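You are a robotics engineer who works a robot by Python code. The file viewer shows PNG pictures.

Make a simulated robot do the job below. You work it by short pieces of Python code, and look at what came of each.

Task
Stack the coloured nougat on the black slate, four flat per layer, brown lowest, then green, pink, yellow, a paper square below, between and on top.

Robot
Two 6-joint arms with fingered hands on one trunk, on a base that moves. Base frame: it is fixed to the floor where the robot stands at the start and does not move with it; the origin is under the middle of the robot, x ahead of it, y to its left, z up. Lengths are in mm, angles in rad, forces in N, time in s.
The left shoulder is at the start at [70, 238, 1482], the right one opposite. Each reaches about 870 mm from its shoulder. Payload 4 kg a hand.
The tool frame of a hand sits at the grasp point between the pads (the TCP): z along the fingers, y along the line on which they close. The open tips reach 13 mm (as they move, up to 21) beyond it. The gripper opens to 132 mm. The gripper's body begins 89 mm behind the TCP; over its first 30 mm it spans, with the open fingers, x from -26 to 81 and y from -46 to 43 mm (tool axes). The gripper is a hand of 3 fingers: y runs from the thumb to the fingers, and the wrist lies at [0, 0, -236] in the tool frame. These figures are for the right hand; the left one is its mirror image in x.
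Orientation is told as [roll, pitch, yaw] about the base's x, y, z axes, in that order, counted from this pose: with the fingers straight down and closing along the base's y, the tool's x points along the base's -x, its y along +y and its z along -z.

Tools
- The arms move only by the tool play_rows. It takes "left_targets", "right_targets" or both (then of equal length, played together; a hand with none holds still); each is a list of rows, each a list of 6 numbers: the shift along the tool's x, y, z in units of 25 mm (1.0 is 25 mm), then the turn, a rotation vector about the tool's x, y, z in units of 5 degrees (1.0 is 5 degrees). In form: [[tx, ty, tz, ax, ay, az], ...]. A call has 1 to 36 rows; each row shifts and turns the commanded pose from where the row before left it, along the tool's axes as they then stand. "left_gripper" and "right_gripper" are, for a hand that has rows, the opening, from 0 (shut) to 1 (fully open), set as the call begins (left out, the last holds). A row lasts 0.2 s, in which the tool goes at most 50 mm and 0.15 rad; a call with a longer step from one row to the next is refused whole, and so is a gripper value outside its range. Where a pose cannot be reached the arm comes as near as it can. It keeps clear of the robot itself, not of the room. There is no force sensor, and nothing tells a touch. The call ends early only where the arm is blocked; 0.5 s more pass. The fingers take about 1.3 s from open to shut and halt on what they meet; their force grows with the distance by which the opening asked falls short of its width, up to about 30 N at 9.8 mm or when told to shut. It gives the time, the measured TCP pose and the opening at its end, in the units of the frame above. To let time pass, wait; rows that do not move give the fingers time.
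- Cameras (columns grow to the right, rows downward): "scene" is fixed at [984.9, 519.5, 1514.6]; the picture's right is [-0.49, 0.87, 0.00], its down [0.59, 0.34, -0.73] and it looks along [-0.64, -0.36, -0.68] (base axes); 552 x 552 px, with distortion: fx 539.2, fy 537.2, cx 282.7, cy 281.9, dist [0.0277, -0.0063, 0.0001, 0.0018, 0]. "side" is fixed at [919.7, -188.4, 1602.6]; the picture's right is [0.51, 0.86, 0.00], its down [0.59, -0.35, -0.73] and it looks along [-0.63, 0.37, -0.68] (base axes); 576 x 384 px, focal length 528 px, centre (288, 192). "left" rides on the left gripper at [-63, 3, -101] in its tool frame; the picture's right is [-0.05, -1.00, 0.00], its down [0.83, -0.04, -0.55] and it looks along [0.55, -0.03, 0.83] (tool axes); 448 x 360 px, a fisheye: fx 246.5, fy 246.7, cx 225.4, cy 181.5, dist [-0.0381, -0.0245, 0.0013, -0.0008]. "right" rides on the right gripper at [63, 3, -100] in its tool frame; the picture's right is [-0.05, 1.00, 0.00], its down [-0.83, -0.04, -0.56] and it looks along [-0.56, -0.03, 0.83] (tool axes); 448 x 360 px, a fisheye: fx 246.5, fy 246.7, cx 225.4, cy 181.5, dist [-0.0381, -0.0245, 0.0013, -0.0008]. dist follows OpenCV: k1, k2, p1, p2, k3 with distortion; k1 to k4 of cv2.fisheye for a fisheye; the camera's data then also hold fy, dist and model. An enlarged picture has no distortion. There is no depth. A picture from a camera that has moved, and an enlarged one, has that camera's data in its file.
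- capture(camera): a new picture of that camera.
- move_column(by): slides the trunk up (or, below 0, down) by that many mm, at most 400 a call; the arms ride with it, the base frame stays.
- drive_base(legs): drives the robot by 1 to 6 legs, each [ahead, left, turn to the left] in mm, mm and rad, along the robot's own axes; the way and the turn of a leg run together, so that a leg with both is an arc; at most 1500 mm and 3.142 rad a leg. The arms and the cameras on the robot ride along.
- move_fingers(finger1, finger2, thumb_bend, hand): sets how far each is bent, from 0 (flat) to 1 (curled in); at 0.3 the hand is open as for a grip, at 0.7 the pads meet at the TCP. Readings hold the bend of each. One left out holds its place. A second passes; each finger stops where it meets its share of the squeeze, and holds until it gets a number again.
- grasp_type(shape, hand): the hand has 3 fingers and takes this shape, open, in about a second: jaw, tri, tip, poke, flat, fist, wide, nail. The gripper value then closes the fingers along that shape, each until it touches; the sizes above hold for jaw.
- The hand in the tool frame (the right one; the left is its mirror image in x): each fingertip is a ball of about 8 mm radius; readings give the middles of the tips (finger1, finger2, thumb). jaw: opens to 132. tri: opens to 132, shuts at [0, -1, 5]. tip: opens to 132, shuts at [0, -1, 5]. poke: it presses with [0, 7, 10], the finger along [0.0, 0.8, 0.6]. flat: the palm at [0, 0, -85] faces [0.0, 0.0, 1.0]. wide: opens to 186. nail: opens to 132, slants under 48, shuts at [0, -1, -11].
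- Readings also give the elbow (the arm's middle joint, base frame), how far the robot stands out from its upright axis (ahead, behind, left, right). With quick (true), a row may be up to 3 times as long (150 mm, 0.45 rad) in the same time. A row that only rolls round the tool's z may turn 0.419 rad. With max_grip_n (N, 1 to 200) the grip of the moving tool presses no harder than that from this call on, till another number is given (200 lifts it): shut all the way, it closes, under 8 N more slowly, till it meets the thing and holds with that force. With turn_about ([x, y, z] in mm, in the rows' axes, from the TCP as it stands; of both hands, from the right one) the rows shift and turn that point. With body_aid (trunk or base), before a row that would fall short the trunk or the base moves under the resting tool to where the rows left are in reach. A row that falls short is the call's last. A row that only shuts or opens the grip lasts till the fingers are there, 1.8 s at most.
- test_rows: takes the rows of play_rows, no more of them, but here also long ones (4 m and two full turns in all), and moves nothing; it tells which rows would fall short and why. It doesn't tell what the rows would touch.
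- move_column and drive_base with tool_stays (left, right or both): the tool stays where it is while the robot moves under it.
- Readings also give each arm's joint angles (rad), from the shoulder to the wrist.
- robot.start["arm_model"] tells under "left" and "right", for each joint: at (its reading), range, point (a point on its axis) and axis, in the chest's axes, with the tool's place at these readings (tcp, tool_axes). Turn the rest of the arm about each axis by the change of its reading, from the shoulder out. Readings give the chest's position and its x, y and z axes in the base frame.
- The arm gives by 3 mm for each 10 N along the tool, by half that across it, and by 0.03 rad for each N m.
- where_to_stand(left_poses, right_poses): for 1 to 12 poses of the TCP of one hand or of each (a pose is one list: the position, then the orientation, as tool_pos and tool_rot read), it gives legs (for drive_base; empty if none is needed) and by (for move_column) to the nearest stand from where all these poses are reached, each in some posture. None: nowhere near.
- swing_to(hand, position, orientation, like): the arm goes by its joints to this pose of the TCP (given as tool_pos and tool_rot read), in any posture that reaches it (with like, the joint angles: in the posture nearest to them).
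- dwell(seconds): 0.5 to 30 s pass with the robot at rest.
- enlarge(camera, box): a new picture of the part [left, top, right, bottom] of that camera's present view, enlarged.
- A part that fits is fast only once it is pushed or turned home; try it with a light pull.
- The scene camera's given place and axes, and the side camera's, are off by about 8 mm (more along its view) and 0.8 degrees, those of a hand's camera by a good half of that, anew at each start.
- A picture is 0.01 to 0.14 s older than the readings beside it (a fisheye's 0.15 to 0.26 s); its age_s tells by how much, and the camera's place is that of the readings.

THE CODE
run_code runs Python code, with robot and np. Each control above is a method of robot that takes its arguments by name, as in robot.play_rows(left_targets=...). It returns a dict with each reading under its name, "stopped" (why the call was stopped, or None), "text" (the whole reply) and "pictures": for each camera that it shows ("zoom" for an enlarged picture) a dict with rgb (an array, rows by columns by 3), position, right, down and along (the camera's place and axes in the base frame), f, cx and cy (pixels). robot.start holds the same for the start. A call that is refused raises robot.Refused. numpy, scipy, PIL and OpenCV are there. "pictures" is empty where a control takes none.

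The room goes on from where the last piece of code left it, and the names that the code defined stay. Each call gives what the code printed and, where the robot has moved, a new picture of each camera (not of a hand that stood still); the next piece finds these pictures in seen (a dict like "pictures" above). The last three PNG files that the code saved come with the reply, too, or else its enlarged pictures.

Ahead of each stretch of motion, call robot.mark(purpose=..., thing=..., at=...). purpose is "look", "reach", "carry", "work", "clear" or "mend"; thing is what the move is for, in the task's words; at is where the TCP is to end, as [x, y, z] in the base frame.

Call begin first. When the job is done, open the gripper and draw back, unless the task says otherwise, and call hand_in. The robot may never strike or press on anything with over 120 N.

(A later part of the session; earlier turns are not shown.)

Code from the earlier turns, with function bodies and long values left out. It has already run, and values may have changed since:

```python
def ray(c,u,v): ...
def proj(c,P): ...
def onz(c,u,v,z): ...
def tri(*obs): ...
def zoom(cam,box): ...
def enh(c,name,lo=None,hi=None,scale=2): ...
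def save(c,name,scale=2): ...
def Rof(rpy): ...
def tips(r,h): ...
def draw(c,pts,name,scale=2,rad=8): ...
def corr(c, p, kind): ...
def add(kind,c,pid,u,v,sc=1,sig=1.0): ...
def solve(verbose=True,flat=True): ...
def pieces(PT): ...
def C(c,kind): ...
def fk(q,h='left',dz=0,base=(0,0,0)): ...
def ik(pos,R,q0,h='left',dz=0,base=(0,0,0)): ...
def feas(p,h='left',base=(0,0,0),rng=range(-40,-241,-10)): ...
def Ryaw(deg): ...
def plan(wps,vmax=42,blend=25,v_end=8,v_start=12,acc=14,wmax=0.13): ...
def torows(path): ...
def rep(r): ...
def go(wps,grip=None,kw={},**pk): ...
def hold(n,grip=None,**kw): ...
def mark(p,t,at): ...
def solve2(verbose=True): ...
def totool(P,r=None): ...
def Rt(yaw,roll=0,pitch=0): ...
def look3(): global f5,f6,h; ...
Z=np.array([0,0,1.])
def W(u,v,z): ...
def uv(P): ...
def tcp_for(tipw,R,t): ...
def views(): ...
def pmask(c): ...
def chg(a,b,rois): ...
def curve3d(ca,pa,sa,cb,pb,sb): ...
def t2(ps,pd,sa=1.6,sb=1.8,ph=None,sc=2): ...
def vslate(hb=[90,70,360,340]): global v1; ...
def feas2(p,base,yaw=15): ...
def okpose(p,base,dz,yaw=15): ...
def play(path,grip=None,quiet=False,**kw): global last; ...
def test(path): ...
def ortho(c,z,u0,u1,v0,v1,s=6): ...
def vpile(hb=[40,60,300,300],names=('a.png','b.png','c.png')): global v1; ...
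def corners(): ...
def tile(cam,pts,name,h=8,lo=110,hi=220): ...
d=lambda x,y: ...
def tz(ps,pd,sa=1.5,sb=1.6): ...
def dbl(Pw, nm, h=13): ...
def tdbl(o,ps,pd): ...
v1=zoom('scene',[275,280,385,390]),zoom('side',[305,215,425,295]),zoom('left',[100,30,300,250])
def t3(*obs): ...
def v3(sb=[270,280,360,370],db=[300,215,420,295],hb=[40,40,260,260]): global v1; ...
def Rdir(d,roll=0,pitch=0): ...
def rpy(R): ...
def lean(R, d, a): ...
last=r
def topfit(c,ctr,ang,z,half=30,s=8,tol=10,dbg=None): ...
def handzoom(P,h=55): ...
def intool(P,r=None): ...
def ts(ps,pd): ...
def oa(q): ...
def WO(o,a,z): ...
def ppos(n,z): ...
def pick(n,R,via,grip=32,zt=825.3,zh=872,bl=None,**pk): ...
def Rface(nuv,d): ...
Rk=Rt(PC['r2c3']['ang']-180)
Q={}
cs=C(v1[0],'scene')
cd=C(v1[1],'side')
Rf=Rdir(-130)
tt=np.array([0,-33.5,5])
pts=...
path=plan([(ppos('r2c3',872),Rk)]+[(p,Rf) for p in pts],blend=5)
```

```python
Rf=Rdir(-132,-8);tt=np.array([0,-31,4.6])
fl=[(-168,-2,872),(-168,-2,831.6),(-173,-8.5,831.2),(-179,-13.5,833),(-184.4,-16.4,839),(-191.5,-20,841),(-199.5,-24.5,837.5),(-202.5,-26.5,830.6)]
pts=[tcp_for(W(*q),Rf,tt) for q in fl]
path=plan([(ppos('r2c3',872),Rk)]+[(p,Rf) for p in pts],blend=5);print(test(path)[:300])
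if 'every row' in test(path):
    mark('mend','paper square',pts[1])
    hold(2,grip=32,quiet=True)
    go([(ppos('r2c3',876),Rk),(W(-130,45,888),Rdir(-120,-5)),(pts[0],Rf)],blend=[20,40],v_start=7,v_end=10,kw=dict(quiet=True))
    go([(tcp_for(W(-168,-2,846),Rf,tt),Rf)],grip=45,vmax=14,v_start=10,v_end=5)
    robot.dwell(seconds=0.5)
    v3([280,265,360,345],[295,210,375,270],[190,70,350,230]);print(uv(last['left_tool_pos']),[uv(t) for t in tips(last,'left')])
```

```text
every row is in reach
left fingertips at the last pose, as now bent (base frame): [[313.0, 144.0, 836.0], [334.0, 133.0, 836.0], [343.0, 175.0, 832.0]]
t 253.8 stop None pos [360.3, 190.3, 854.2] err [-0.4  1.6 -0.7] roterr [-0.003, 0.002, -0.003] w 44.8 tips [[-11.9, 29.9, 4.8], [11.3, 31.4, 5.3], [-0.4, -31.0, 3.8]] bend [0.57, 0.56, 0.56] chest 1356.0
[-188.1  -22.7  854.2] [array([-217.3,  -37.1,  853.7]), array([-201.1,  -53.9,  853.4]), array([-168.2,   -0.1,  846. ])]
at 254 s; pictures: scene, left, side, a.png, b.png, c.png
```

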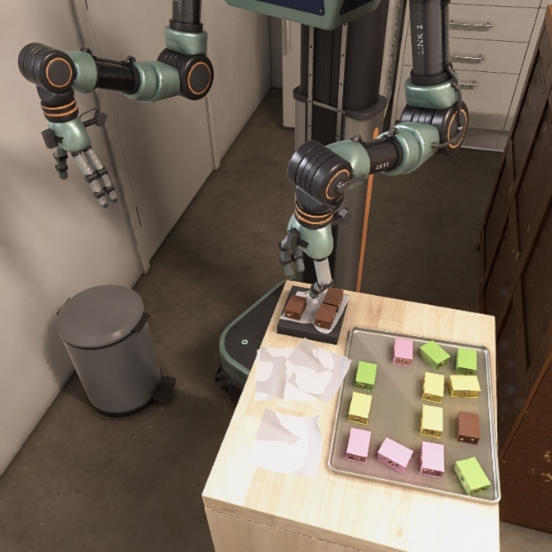

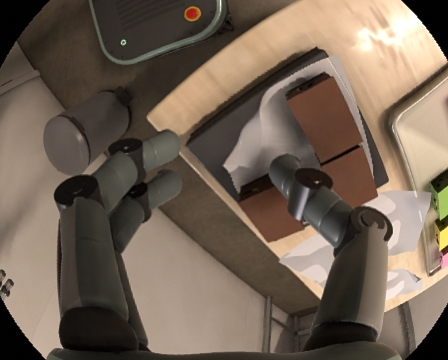

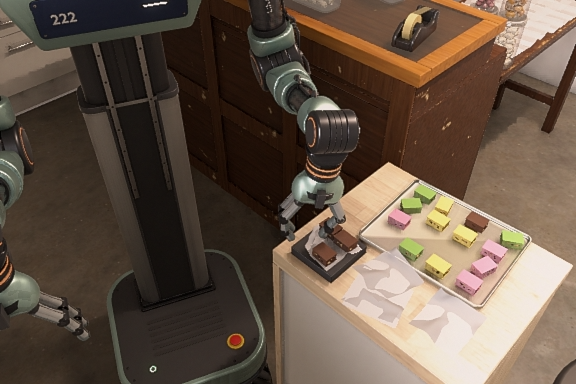

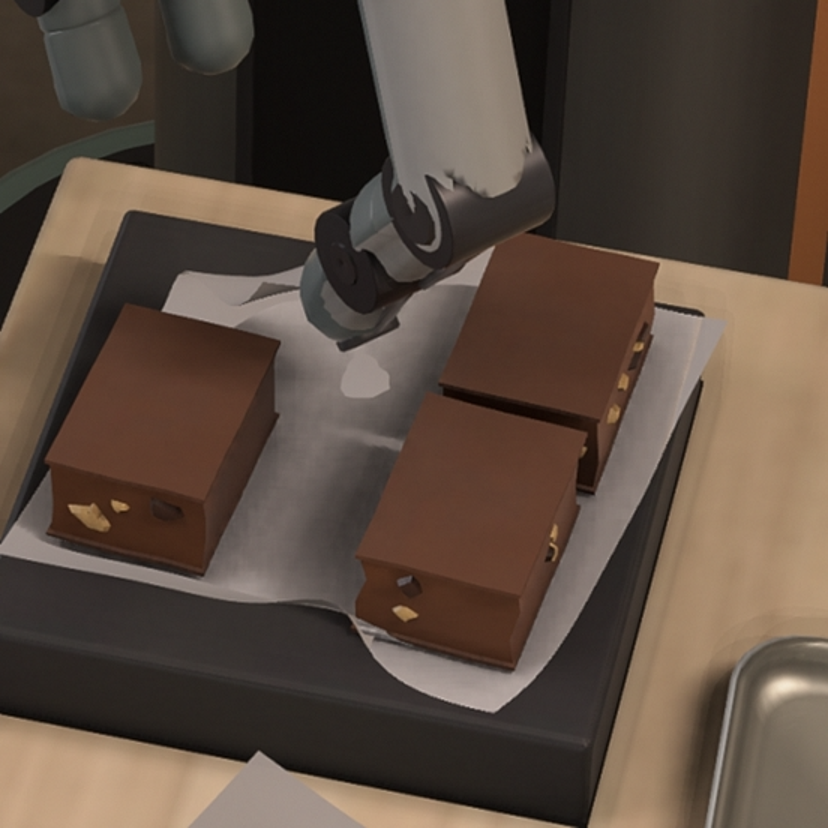

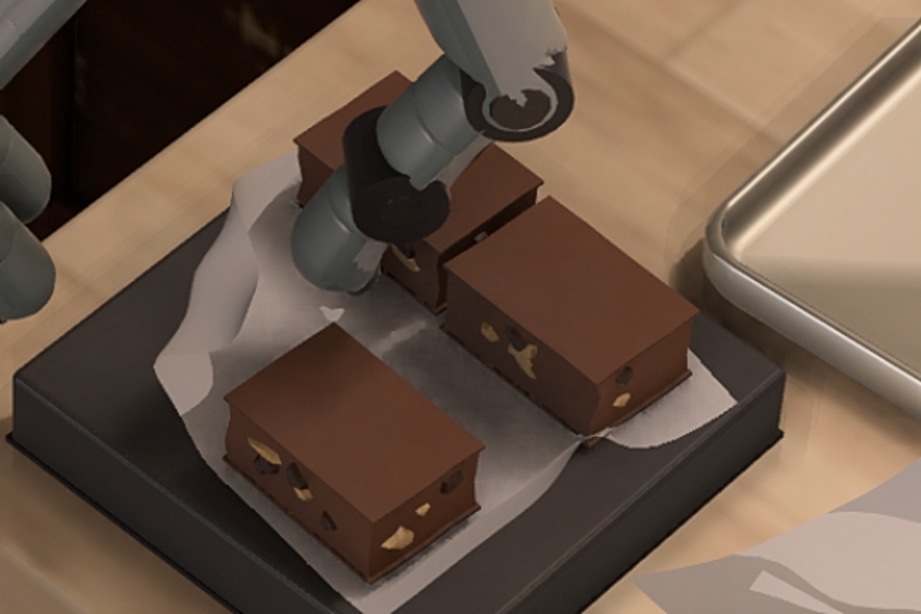

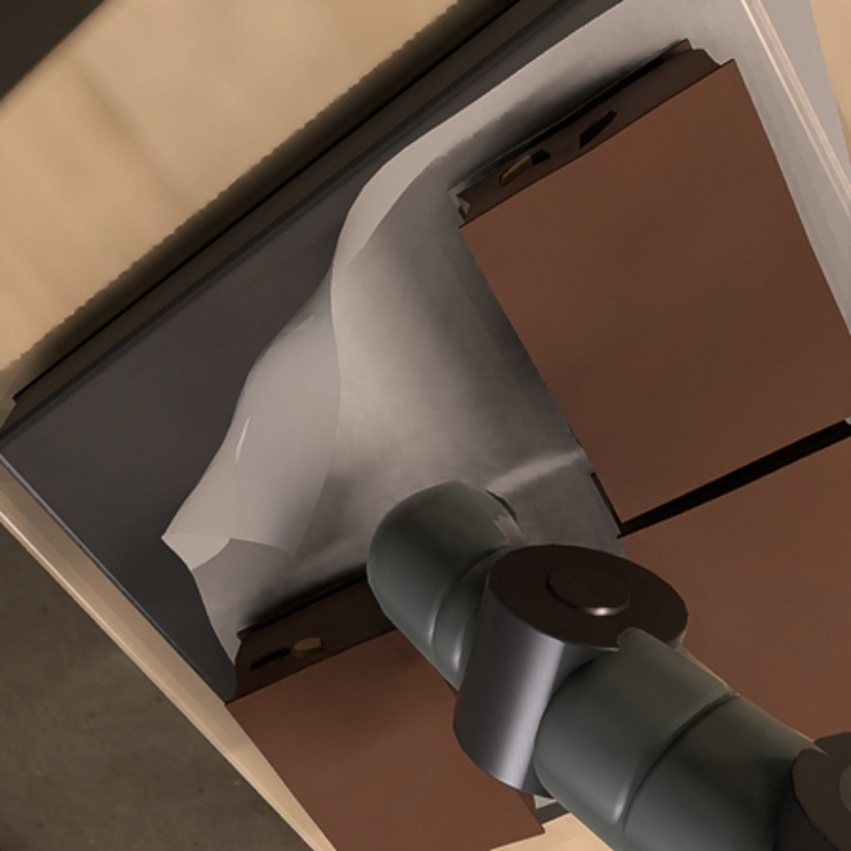

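```python
t2((262,282),None,1.5,1.6,(296,556),1.9)
t2((180,272),(153,367),1.5,1.6,(162,538),1.9)
ch=C(v1[2],'left');cd=C(v1[1],'side');cs=C(v1[0],'scene')
for hp in [(296,556),(320,490),(335,430),(338,370),(333,300)]:
    print(hp,[ (z,uv(onz(ch,hp[0]/1.9,hp[1]/1.9,z))[:2].round(0).tolist(),(proj(cd,np.array([onz(ch,hp[0]/1.9,hp[1]/1.9,z)]))[0]*1.6).round(0).tolist()) for z in (828,832,836,840)])
enh(v1[1],'b.png',80,190,1.6)
```

```text
[-175.5  -18.6  838.9] [np.float64(0.2), np.float64(0.2)]
[-183.8  -35.4  829.2] [np.float64(0.5), np.float64(0.4), np.float64(0.3)]
(296, 556) [(828, [-170.0, -23.0], [252.0, 371.0]), (832, [-172.0, -21.0], [251.0, 348.0]), (836, [-174.0, -20.0], [250.0, 324.0]), (840, [-176.0, -18.0], [249.0, 300.0])]
(320, 490) [(828, [-177.0, -15.0], [257.0, 330.0]), (832, [-178.0, -13.0], [256.0, 308.0]), (836, [-180.0, -12.0], [255.0, 285.0]), (840, [-182.0, -11.0], [253.0, 263.0])]
(335, 430) [(828, [-183.0, -8.0], [257.0, 296.0]), (832, [-184.0, -7.0], [256.0, 275.0]), (836, [-185.0, -6.0], [255.0, 254.0]), (840, [-187.0, -5.0], [254.0, 232.0])]
(338, 370) [(828, [-189.0, -4.0], [250.0, 265.0]), (832, [-190.0, -3.0], [249.0, 245.0]), (836, [-191.0, -2.0], [248.0, 225.0]), (840, [-193.0, -1.0], [247.0, 205.0])]
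(333, 300) [(828, [-196.0, 1.0], [237.0, 233.0]), (832, [-197.0, 2.0], [236.0, 214.0]), (836, [-198.0, 2.0], [236.0, 195.0]), (840, [-199.0, 3.0], [235.0, 176.0])]
at 254 s; pictures: b.png
```

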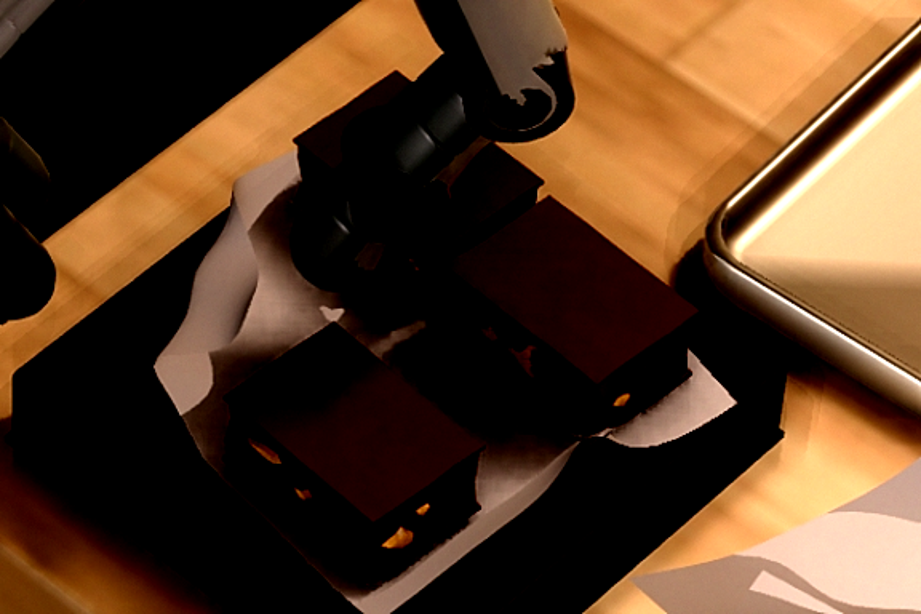

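```python
fl=[(-168,-3.5,831.6),(-173,-9.5,831.4),(-179,-15,833),(-184.4,-18,838),(-191.5,-21.5,840)]
go([(tcp_for(W(*q),Rf,tt),Rf) for q in fl],vmax=6,v_start=5,v_end=3,blend=[2,3,3,3])
robot.dwell(seconds=0.5)
v3([280,265,360,345],[295,210,375,270],[190,70,350,230]);print([uv(t) for t in tips(last,'left')])
```

```text
t 256.3 stop None pos [340.3, 164.6, 847.7] err [-2.6  0.7 -1.2] roterr [-0.002, -0.0, -0.003] w 44.8 tips [[-11.9, 29.9, 4.8], [11.3, 31.4, 5.3], [-0.4, -31.0, 3.8]] bend [0.57, 0.56, 0.56] chest 1356.0
[array([-243.1,  -56.9,  847.1]), array([-227. ,  -73.7,  846.9]), array([-194. ,  -19.9,  839.6])]
at 257 s; pictures: scene, left, side, a.png, b.png, c.png
```

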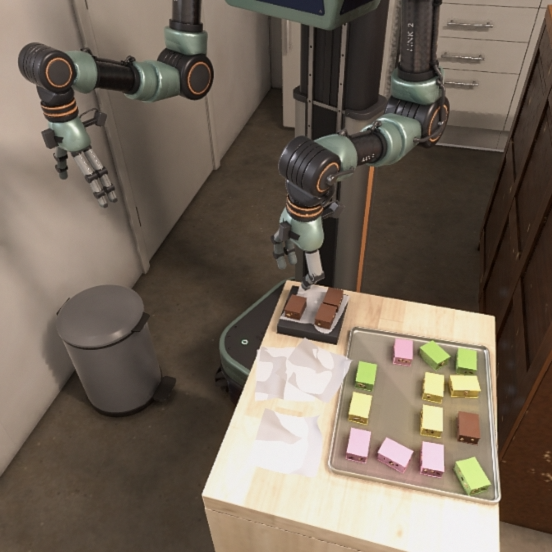

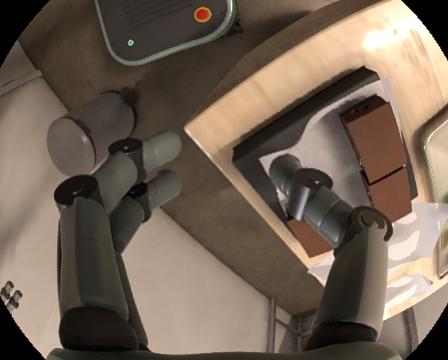

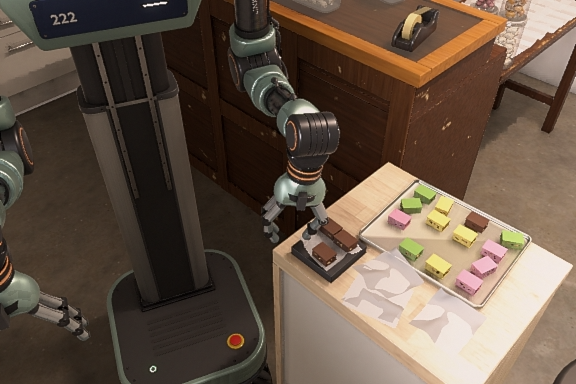

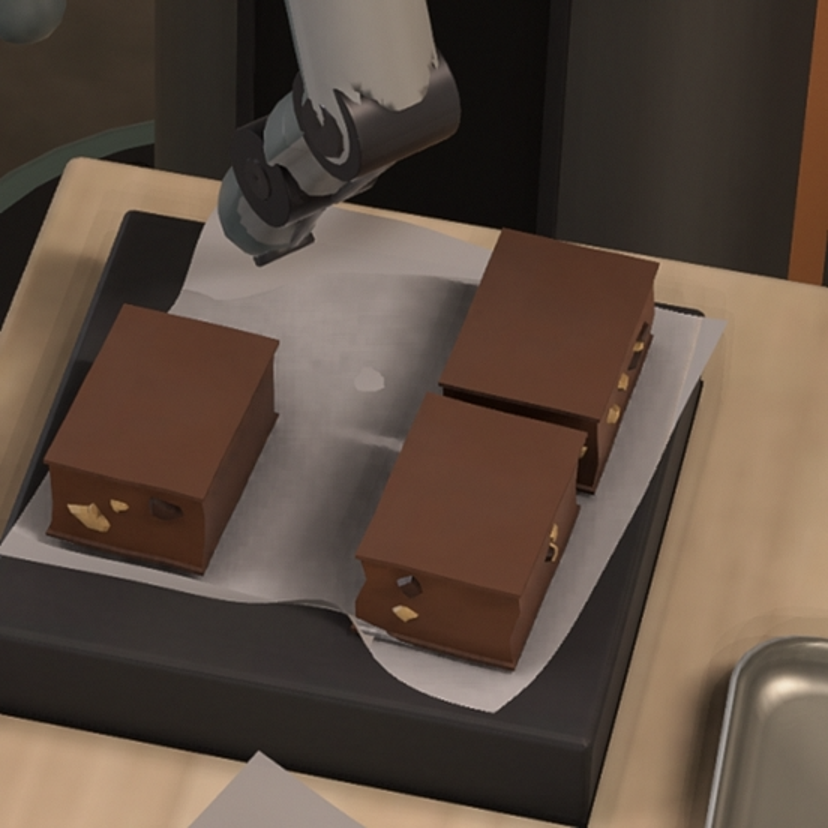

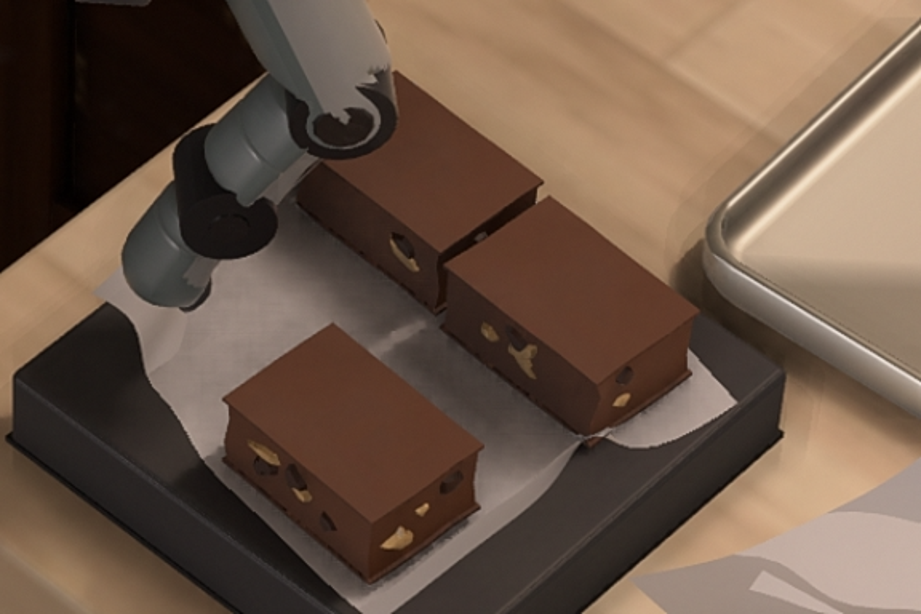

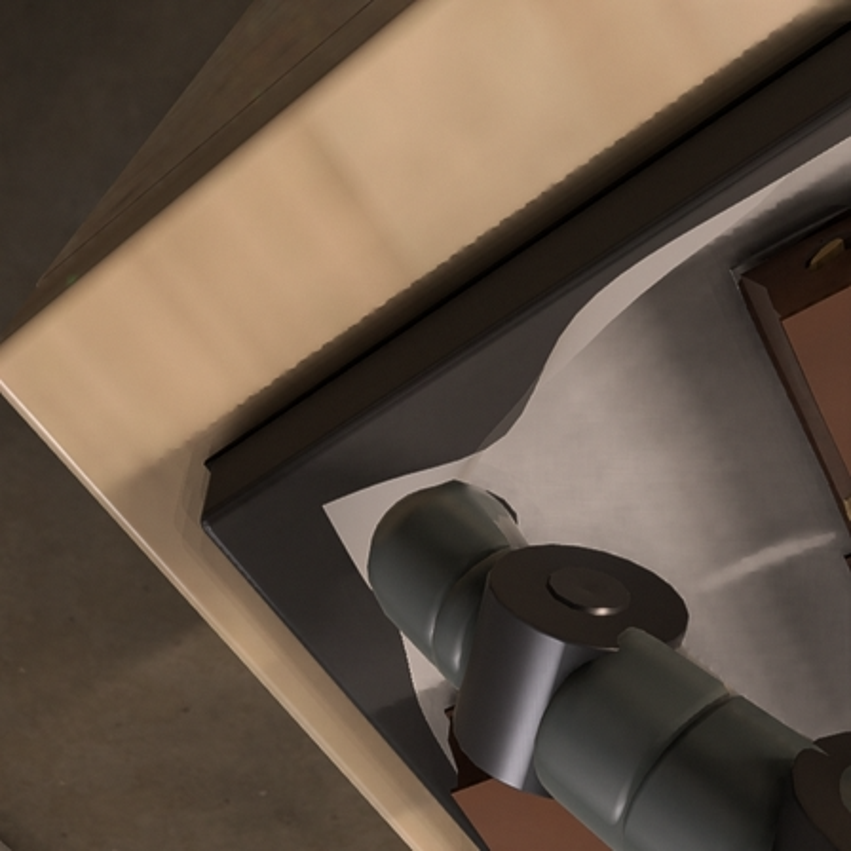

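```python
print(t2(None,(97,290),1.5,1.6,(323,506),1.9))
go([(tcp_for(W(*q),Rf,tt),Rf) for q in [(-194.5,-24.5,836),(-195.5,-25,830.6)]],vmax=5,v_start=4,v_end=3,blend=2)
print([uv(t) for t in tips(last,'left')])
mark('clear','paper square',tcp_for(W(-175,0,880),Rf,tt))
go([(tcp_for(W(-195,-25,862),Rf,tt),Rf),(tcp_for(W(-175,0,880),Rf,tt),Rf)],vmax=20,v_start=6,blend=12)
robot.dwell(seconds=0.5)
v3([280,265,360,345],[295,210,375,270],[170,60,330,220])
```

```text
[-203.1  -31.6  831.9] [np.float64(0.5), np.float64(0.5)]
[-203.1  -31.6  831.9]
t 257.7 stop None pos [338.2, 160.8, 839.5] err [-1.8  1.3  0. ] roterr [-0.001, 0.002, -0.001] w 44.8 tips [[-11.9, 29.9, 4.8], [11.3, 31.4, 5.3], [-0.4, -31.0, 3.8]] bend [0.57, 0.56, 0.56] chest 1356.0
[array([-246.1,  -60.1,  839. ]), array([-229.9,  -76.8,  838.7]), array([-197.1,  -23. ,  831.4])]
t 259.2 stop None pos [352.0, 190.9, 888.5] err [-1.4  2.  -0.4] roterr [-0.003, 0.002, -0.003] w 44.8 tips [[-11.9, 29.9, 4.8], [11.3, 31.4, 5.3], [-0.4, -31.0, 3.8]] bend [0.57, 0.56, 0.56] chest 1356.0
at 260 s; pictures: scene, left, side, a.png, b.png, c.png
```

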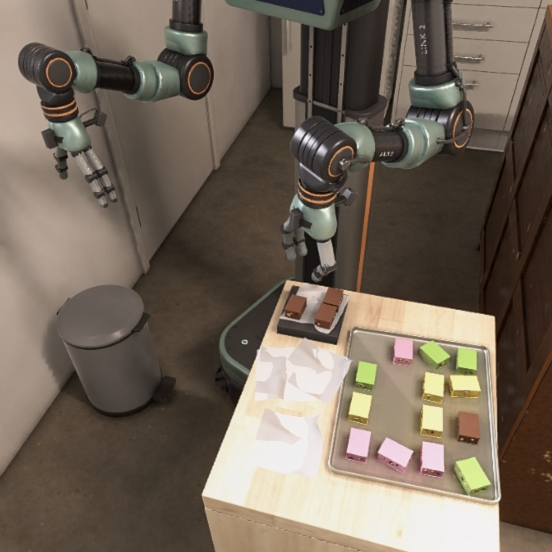

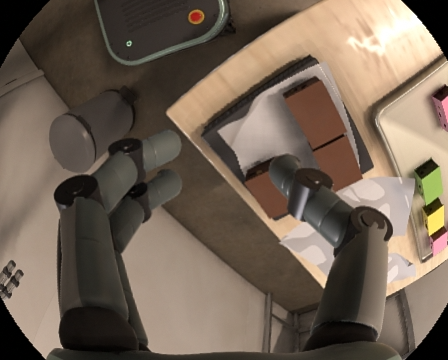

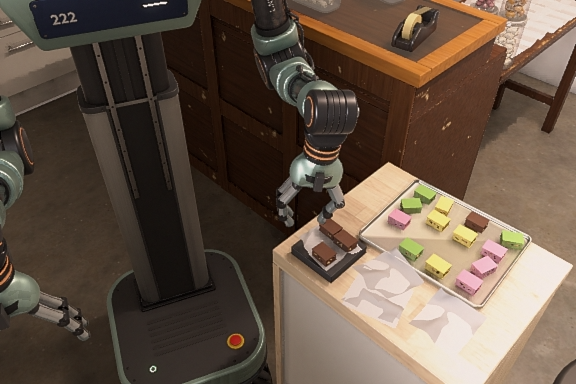

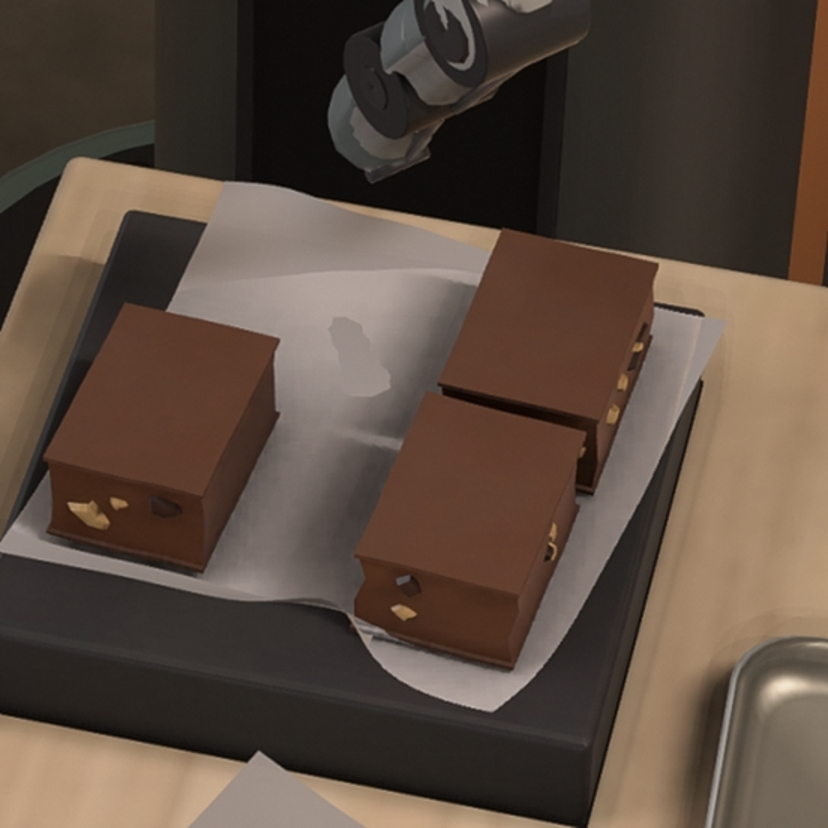

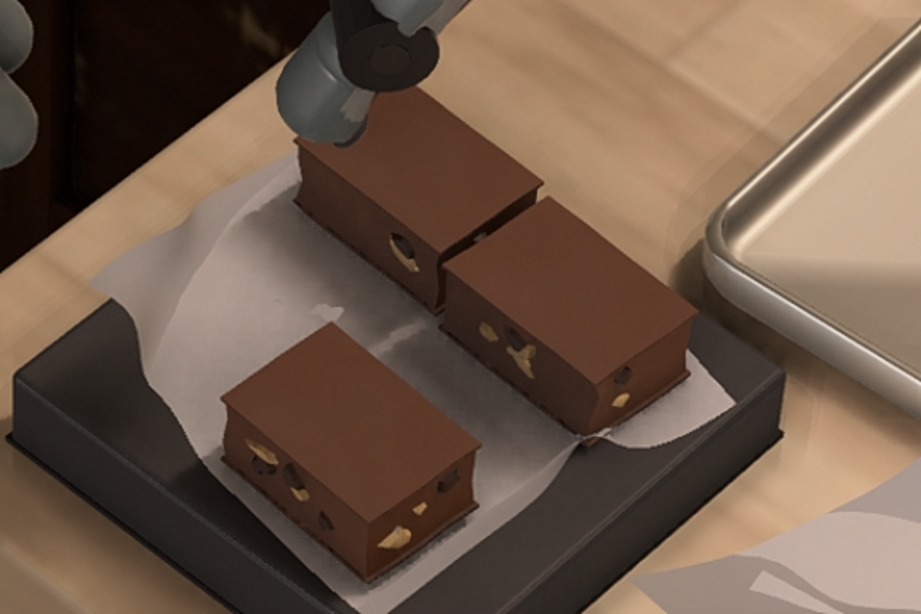

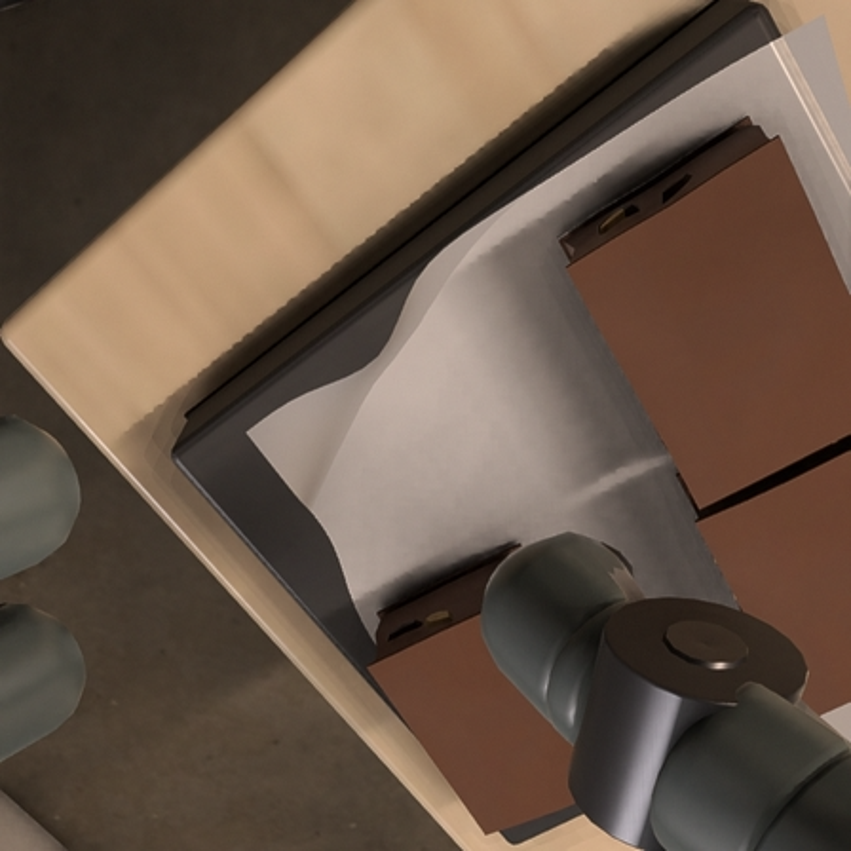

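```python
print(t2((223,183),(88,285),1.5,1.6,(246,432),1.9))
mark('reach','brown nougat',ppos('r2c3',824))
pick('r2c3',Rk,[],grip=32,zt=823.8,zh=882);gz=uv(last['left_tool_pos'])[2];print(last['left_gripper_width'],gz)
Rp=Rdir(-95);tg=W(-184,-21.3,822.8+gz-805.7)
mark('carry','brown nougat',tg)
go([(ppos('r2c3',870),Rk),(W(-120,50,888),Rp),(W(-183,-21.3,880),Rp),(tg+Z*4,Rp)],blend=[22,40,16],v_start=8,v_end=4)
robot.dwell(seconds=0.5)
v3([275,265,355,345],[295,210,375,270],[150,70,330,250]);print(uv(last['left_tool_pos']),uv(tg))
```

```text
[-204.1  -32.3  833. ] [np.float64(0.1), np.float64(0.1), np.float64(0.0)]
[-204.1  -32.3  833. ]
t 263.4 stop None pos [483.3, 523.5, 825.2] err [1.  2.  1.4] roterr [0.002, -0.0, -0.007] w 32.8 tips [[-12.2, 24.3, 5.4], [12.2, 23.9, 4.6], [-0.1, -24.7, 3.7]] bend [0.61, 0.6, 0.6] chest 1355.7
w ['left_gripper_width', 'right_gripper_width'] [ 15.1 266.8 825.1]
25.4 825.1
t 268.5 stop None pos [364.7, 195.1, 845.0] err [ 0.8  2.4 -1.2] roterr [0.002, 0.0, -0.006] w 24.2 tips [[-11.9, 21.2, 4.6], [11.3, 21.4, 4.3], [-0.1, -20.4, 4.0]] bend [0.62, 0.62, 0.63] chest 1355.0
[-182.6  -19.2  845. ] [-184.   -21.3  842.2]
at 269 s; pictures: scene, left, side, a.png, b.png, c.png
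```

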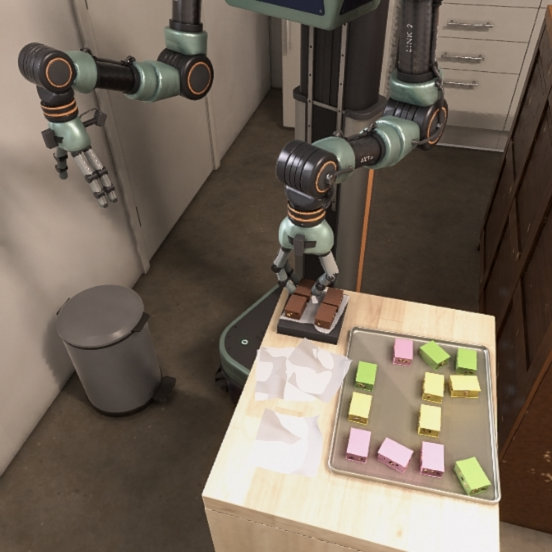

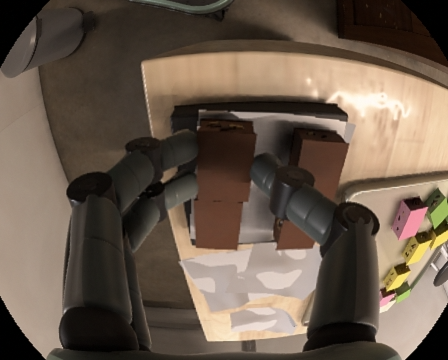

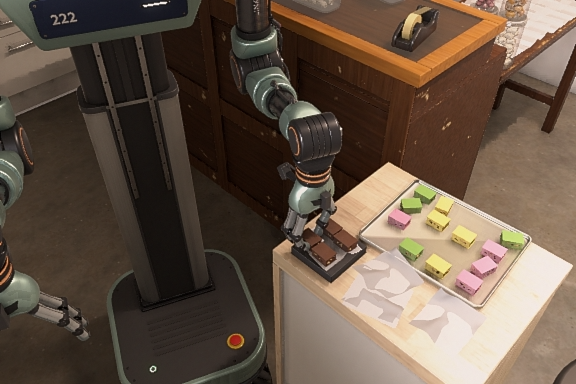

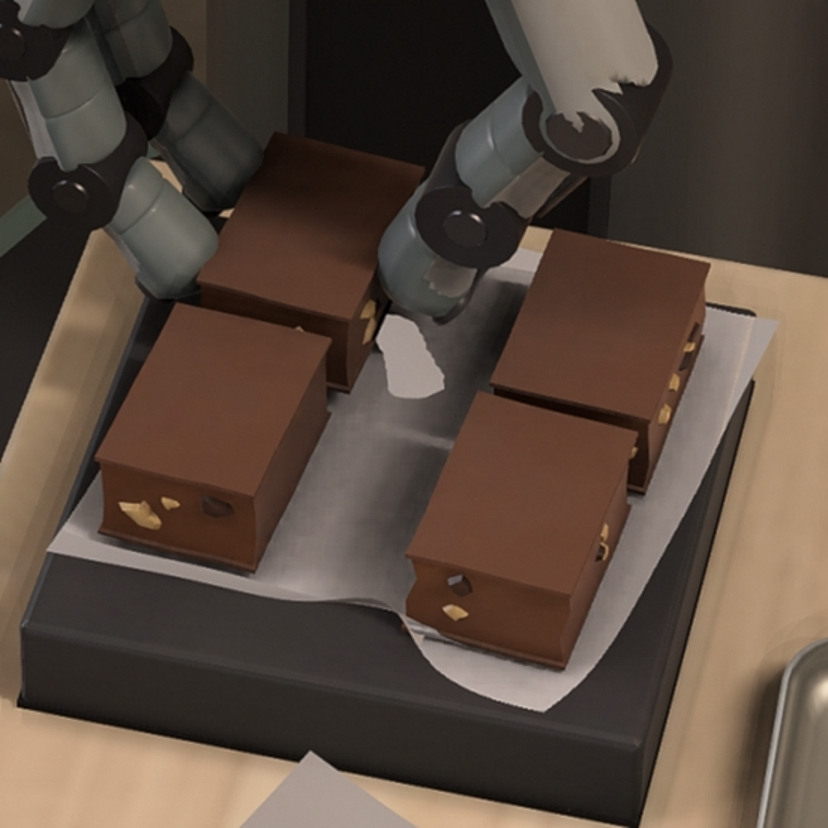

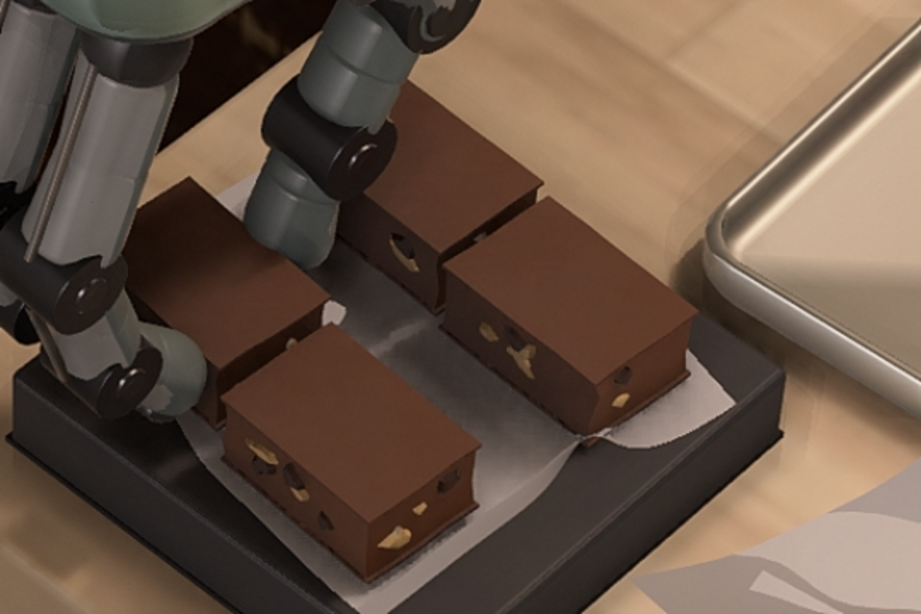

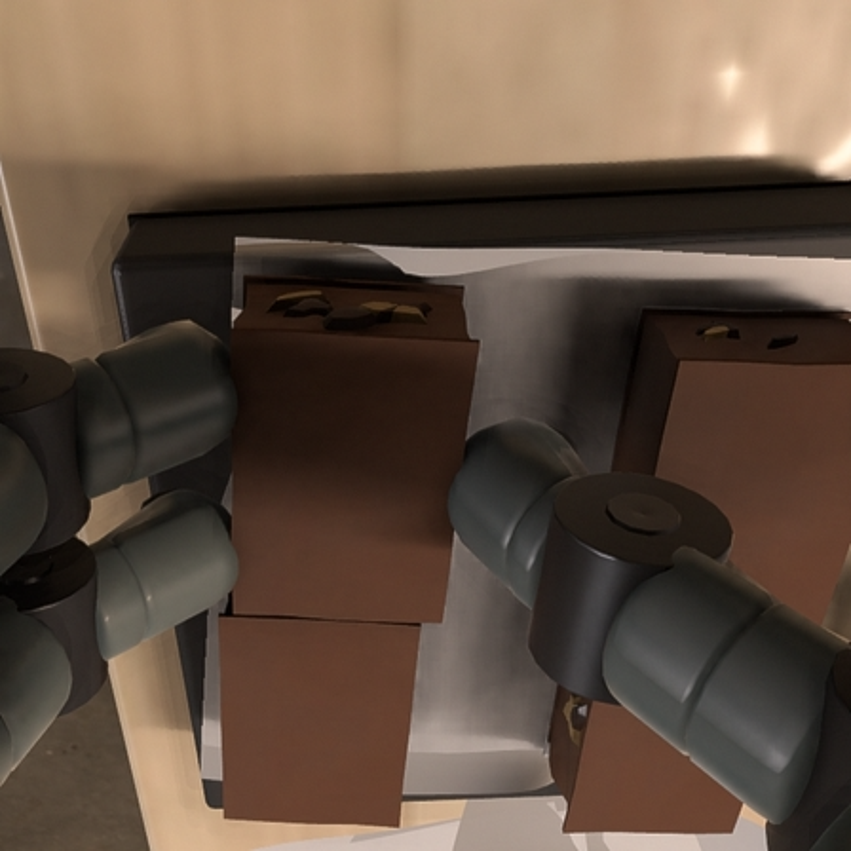

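```python
go([(W(-184,-21.8,842.6),Rp)],vmax=4,v_start=4,v_end=3)
hold(2,grip=32,quiet=True)
v1=zoom('scene',[235,325,385,475]),zoom('side',[335,240,495,360]),zoom('left',[160,220,360,360])
enh(v1[0],'a.png',110,240,1.5);enh(v1[1],'b.png',110,240,1.6);enh(v1[2],'c.png',110,240,1.9)
```

```text
t 269.6 stop None pos [363.6, 195.5, 841.1] err [-0.5  3.3 -1.5] roterr [0.002, 0.001, -0.006] w 24.6 tips [[-11.9, 21.2, 4.6], [11.3, 21.4, 4.3], [-0.1, -20.4, 4.0]] bend [0.62, 0.62, 0.63] chest 1355.0
at 271 s; pictures: scene, left, side, a.png, b.png, c.png
```

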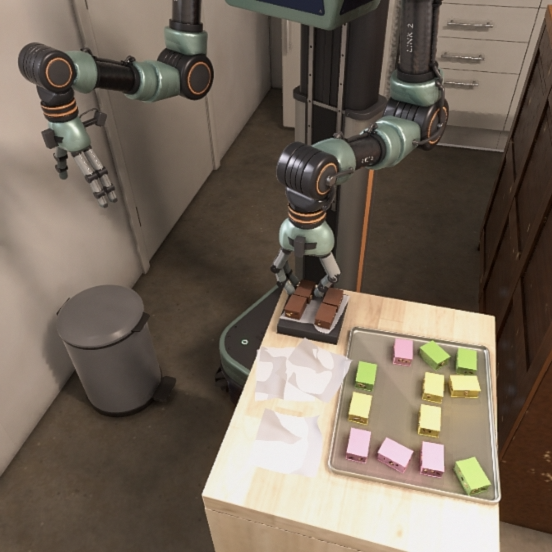

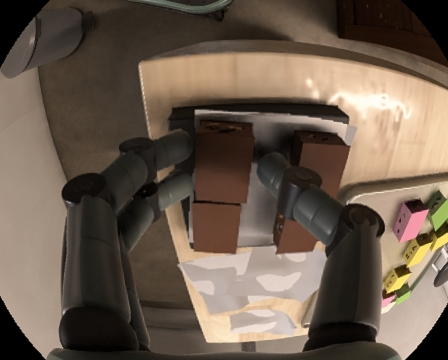

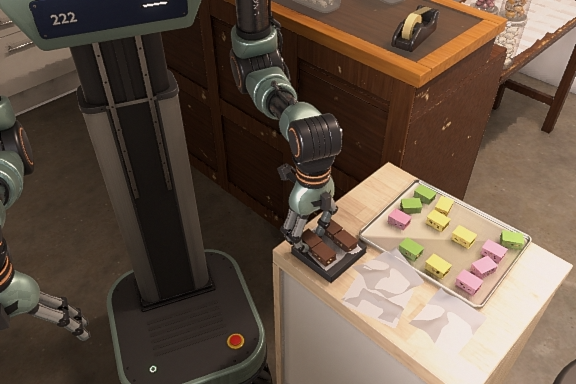

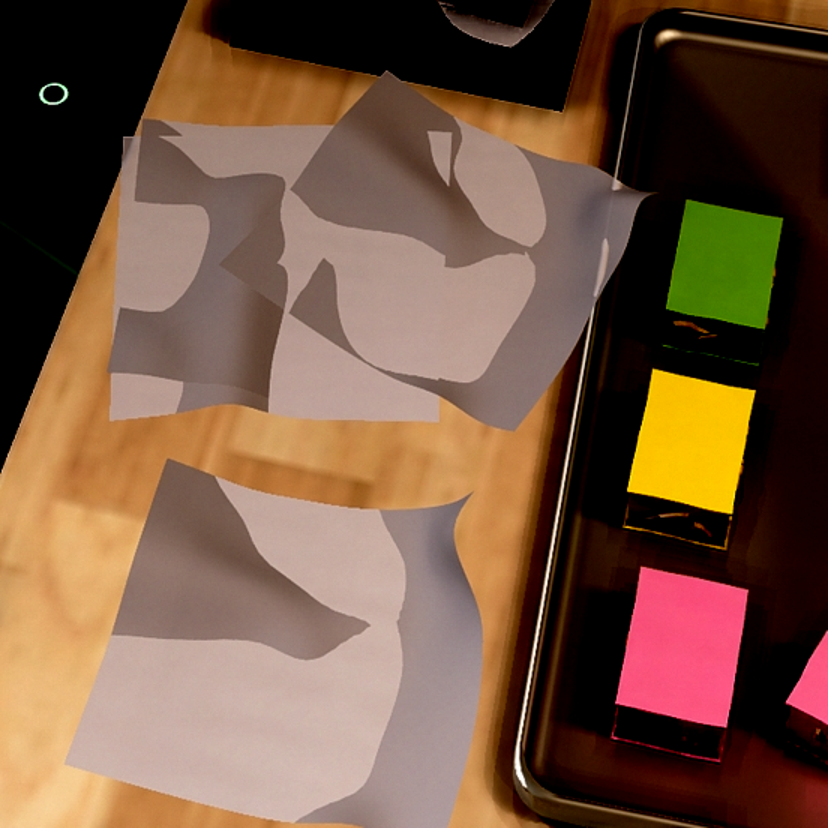

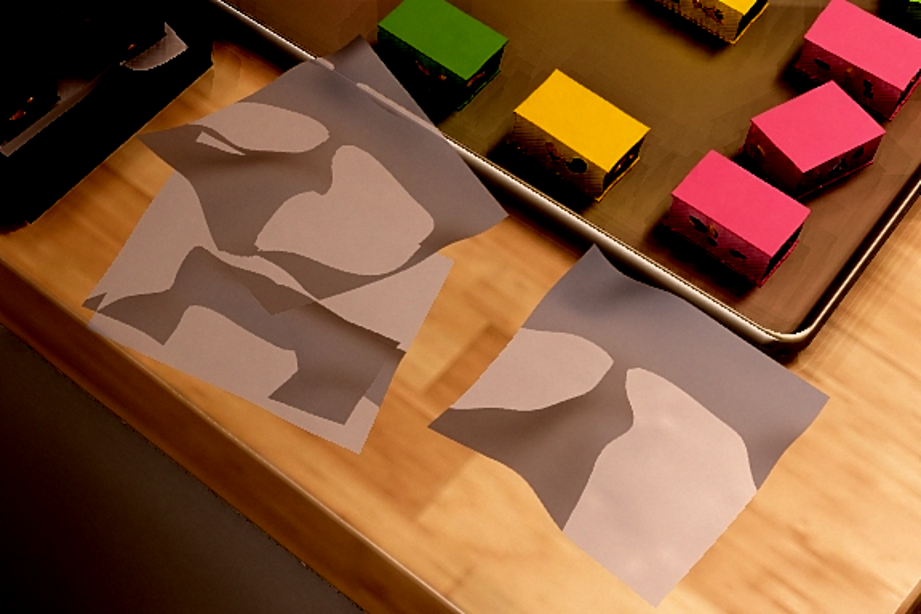

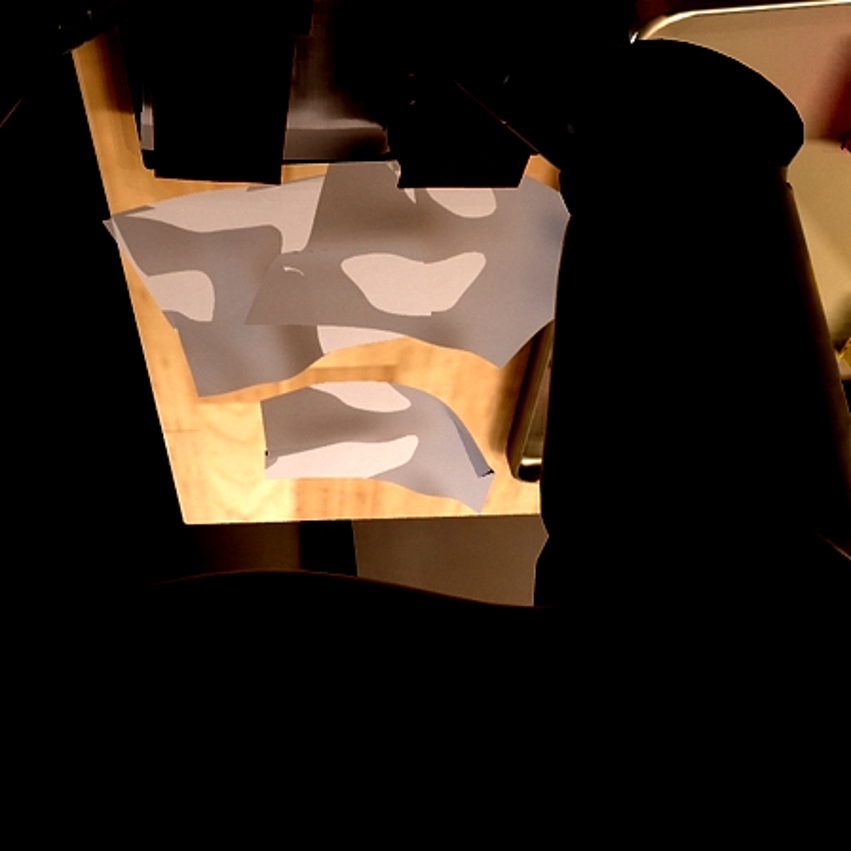

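```python
for n,a,b in [('X1nr',(167,459),(428,427)),('X1nl',(474,491),(596,245)),('X1fr',(65,764),(655,607)),('X2nl',(657,193),(360,35)),('X2fl',(515,431),(509,215)),('X2nr',(387,70),(138,136)),('X2fr',(219,264),(275,314)),('Snr',(143,118),(80,304)),('Bnr',(123,137),(87,327)),('Sfr',(108,371),(345,425)),('Bfr',(110,420),(360,453)),('Bfl',(439,421),(452,257))]:
    print(n,end=' ');Q[n]=t2(a,b,1.5,1.6)
v1=zoom('scene',[245,395,335,485]),zoom('side',[400,275,490,350]),zoom('left',[160,220,360,360])
enh(v1[0],'a.png',130,240,1.5);enh(v1[1],'b.png',130,240,1.6)
```

```text
X1nr [ 52.4 -24.6 808.2] [np.float64(0.0), np.float64(0.0)]
X1nl [ 57.3  61.1 832.7] [np.float64(0.4), np.float64(0.4)]
X1fr [141.9 -24.7 802.3] [np.float64(0.0), np.float64(0.0)]
X2nl [-61.6  89.4 821.9] [np.float64(0.4), np.float64(0.4)]
X2fl [ 22.8  65.6 812.9] [np.float64(0.1), np.float64(0.1)]
X2nr [-95.6   0.8 811.4] [np.float64(0.2), np.float64(0.2)]
X2fr [-10.5 -27.9 813.6] [np.float64(0.1), np.float64(0.1)]
Snr [-64.5 -67.5 804.8] [np.float64(0.3), np.float64(0.3)]
Bnr [-57.5 -71.8 802.7] [np.float64(0.2), np.float64(0.2)]
Sfr [ 33.5 -47.3 814.4] [np.float64(0.3), np.float64(0.3)]
Bfr [ 40.3 -45.1 801.9] [np.float64(0.0), np.float64(0.0)]
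Bfl [ 16.2  43.6 801.5] [np.float64(0.7), np.float64(0.7)]
at 271 s; pictures: a.png, b.png
```

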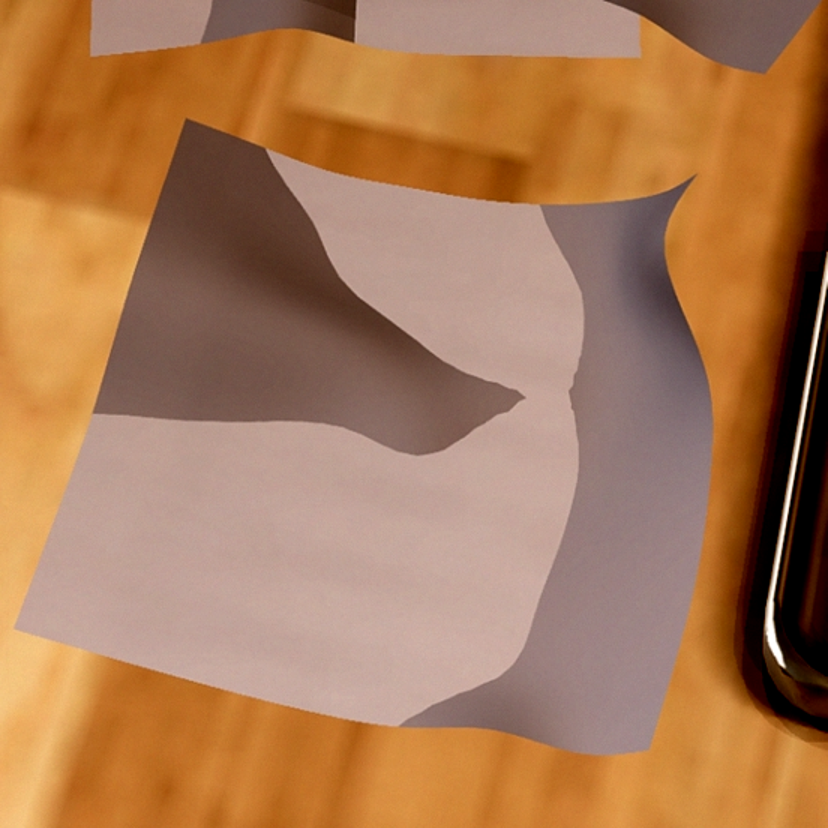

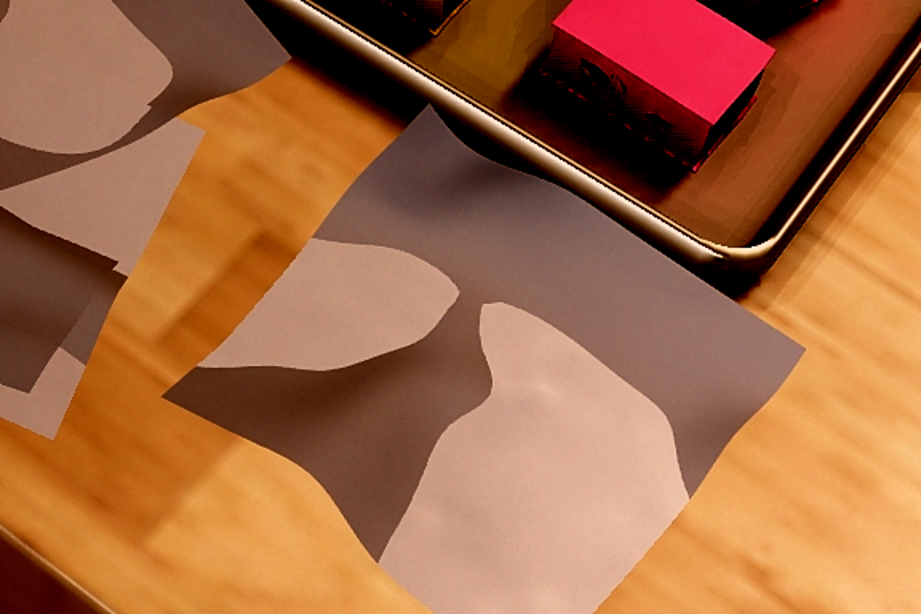

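```python
cs=C(v1[0],'scene');cd=C(v1[1],'side')
curve3d(cs,[(675,187),(645,199),(600,204),(541,204)],1.5,cd,[(430,103),(400,133),(375,157),(345,192),(312,238),(280,275)],1.6)
curve3d(cs,[(675,203),(664,240),(680,300),(708,380),(710,480)],1.5,cd,[(430,103),(445,125),(465,148),(500,166),(550,181),(620,225),(700,280)],1.6)
t2((649,750),(805,349),1.5,1.6)
```

```text
(675, 187) [402.9 130.1] [ 54.7  57.3 824.3] 0.0
(645, 199) [369.8 163.1] [ 51.9  52.  814.6] 0.0
(600, 204) [341.9 196.3] [ 50.9  44.5 808.8] 0.0
(541, 204) [316.  232.5] [ 51.3  34.9 805.6] 0.0
(675, 203) [445.1 125.1] [ 62.6  58.8 832.1] 0.0
(664, 240) [464.3 147.2] [ 68.1  58.4 830. ] 0.0
(680, 300) [500.5 166.2] [ 75.4  62.6 826.1] 0.0
(708, 380) [556.6 185.1] [ 85.8  69.4 822.7] 0.0
(710, 480) [618.4 224. ] [ 99.9  73.  818.8] 0.1
[144.1  73.7 818. ] [np.float64(0.1), np.float64(0.1)]
at 271 s; pictures: none, as the robot has not moved
```

```python
Rx=Rdir(-88);tg=W(65,53.5,826.6)
mark('reach','paper square',tg)
wp=[(W(-184,-20,884),Rp),(W(65,53.5,880),Rx),(tg,Rx)]
print(test(plan(wp,blend=[20,22]))[:200])
go(wp,blend=[20,22],v_start=7,v_end=5)
robot.dwell(seconds=0.5)
v3([275,265,355,345],[400,255,490,330],[140,70,310,240]);print(uv(last['left_tool_pos']),[uv(t) for t in tips(last,'left')])
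```

```text
every row is in reach
left fingertips at the last pose, as now bent (base frame): [[581.0, 302.0, 821.0], [604.0, 309.0, 821.0], [578.0, 352.0, 822.0]]
t 273.8 stop None pos [587.4, 328.8, 825.3] err [ 1.6  0.6 -1.3] roterr [0.0, 0.003, -0.008] w 31.4 tips [[-12.0, 23.4, 4.8], [12.1, 23.6, 4.8], [-0.3, -24.8, 4.5]] bend [0.6, 0.61, 0.61] chest 1354.6
[ 66.7  53.6 825.3] [array([ 55.3,  29.9, 820.5]), array([ 79.4,  30.4, 820.4]), array([ 65.7,  78.4, 820.8])]
at 274 s; pictures: scene, left, side, a.png, b.png, c.png
```

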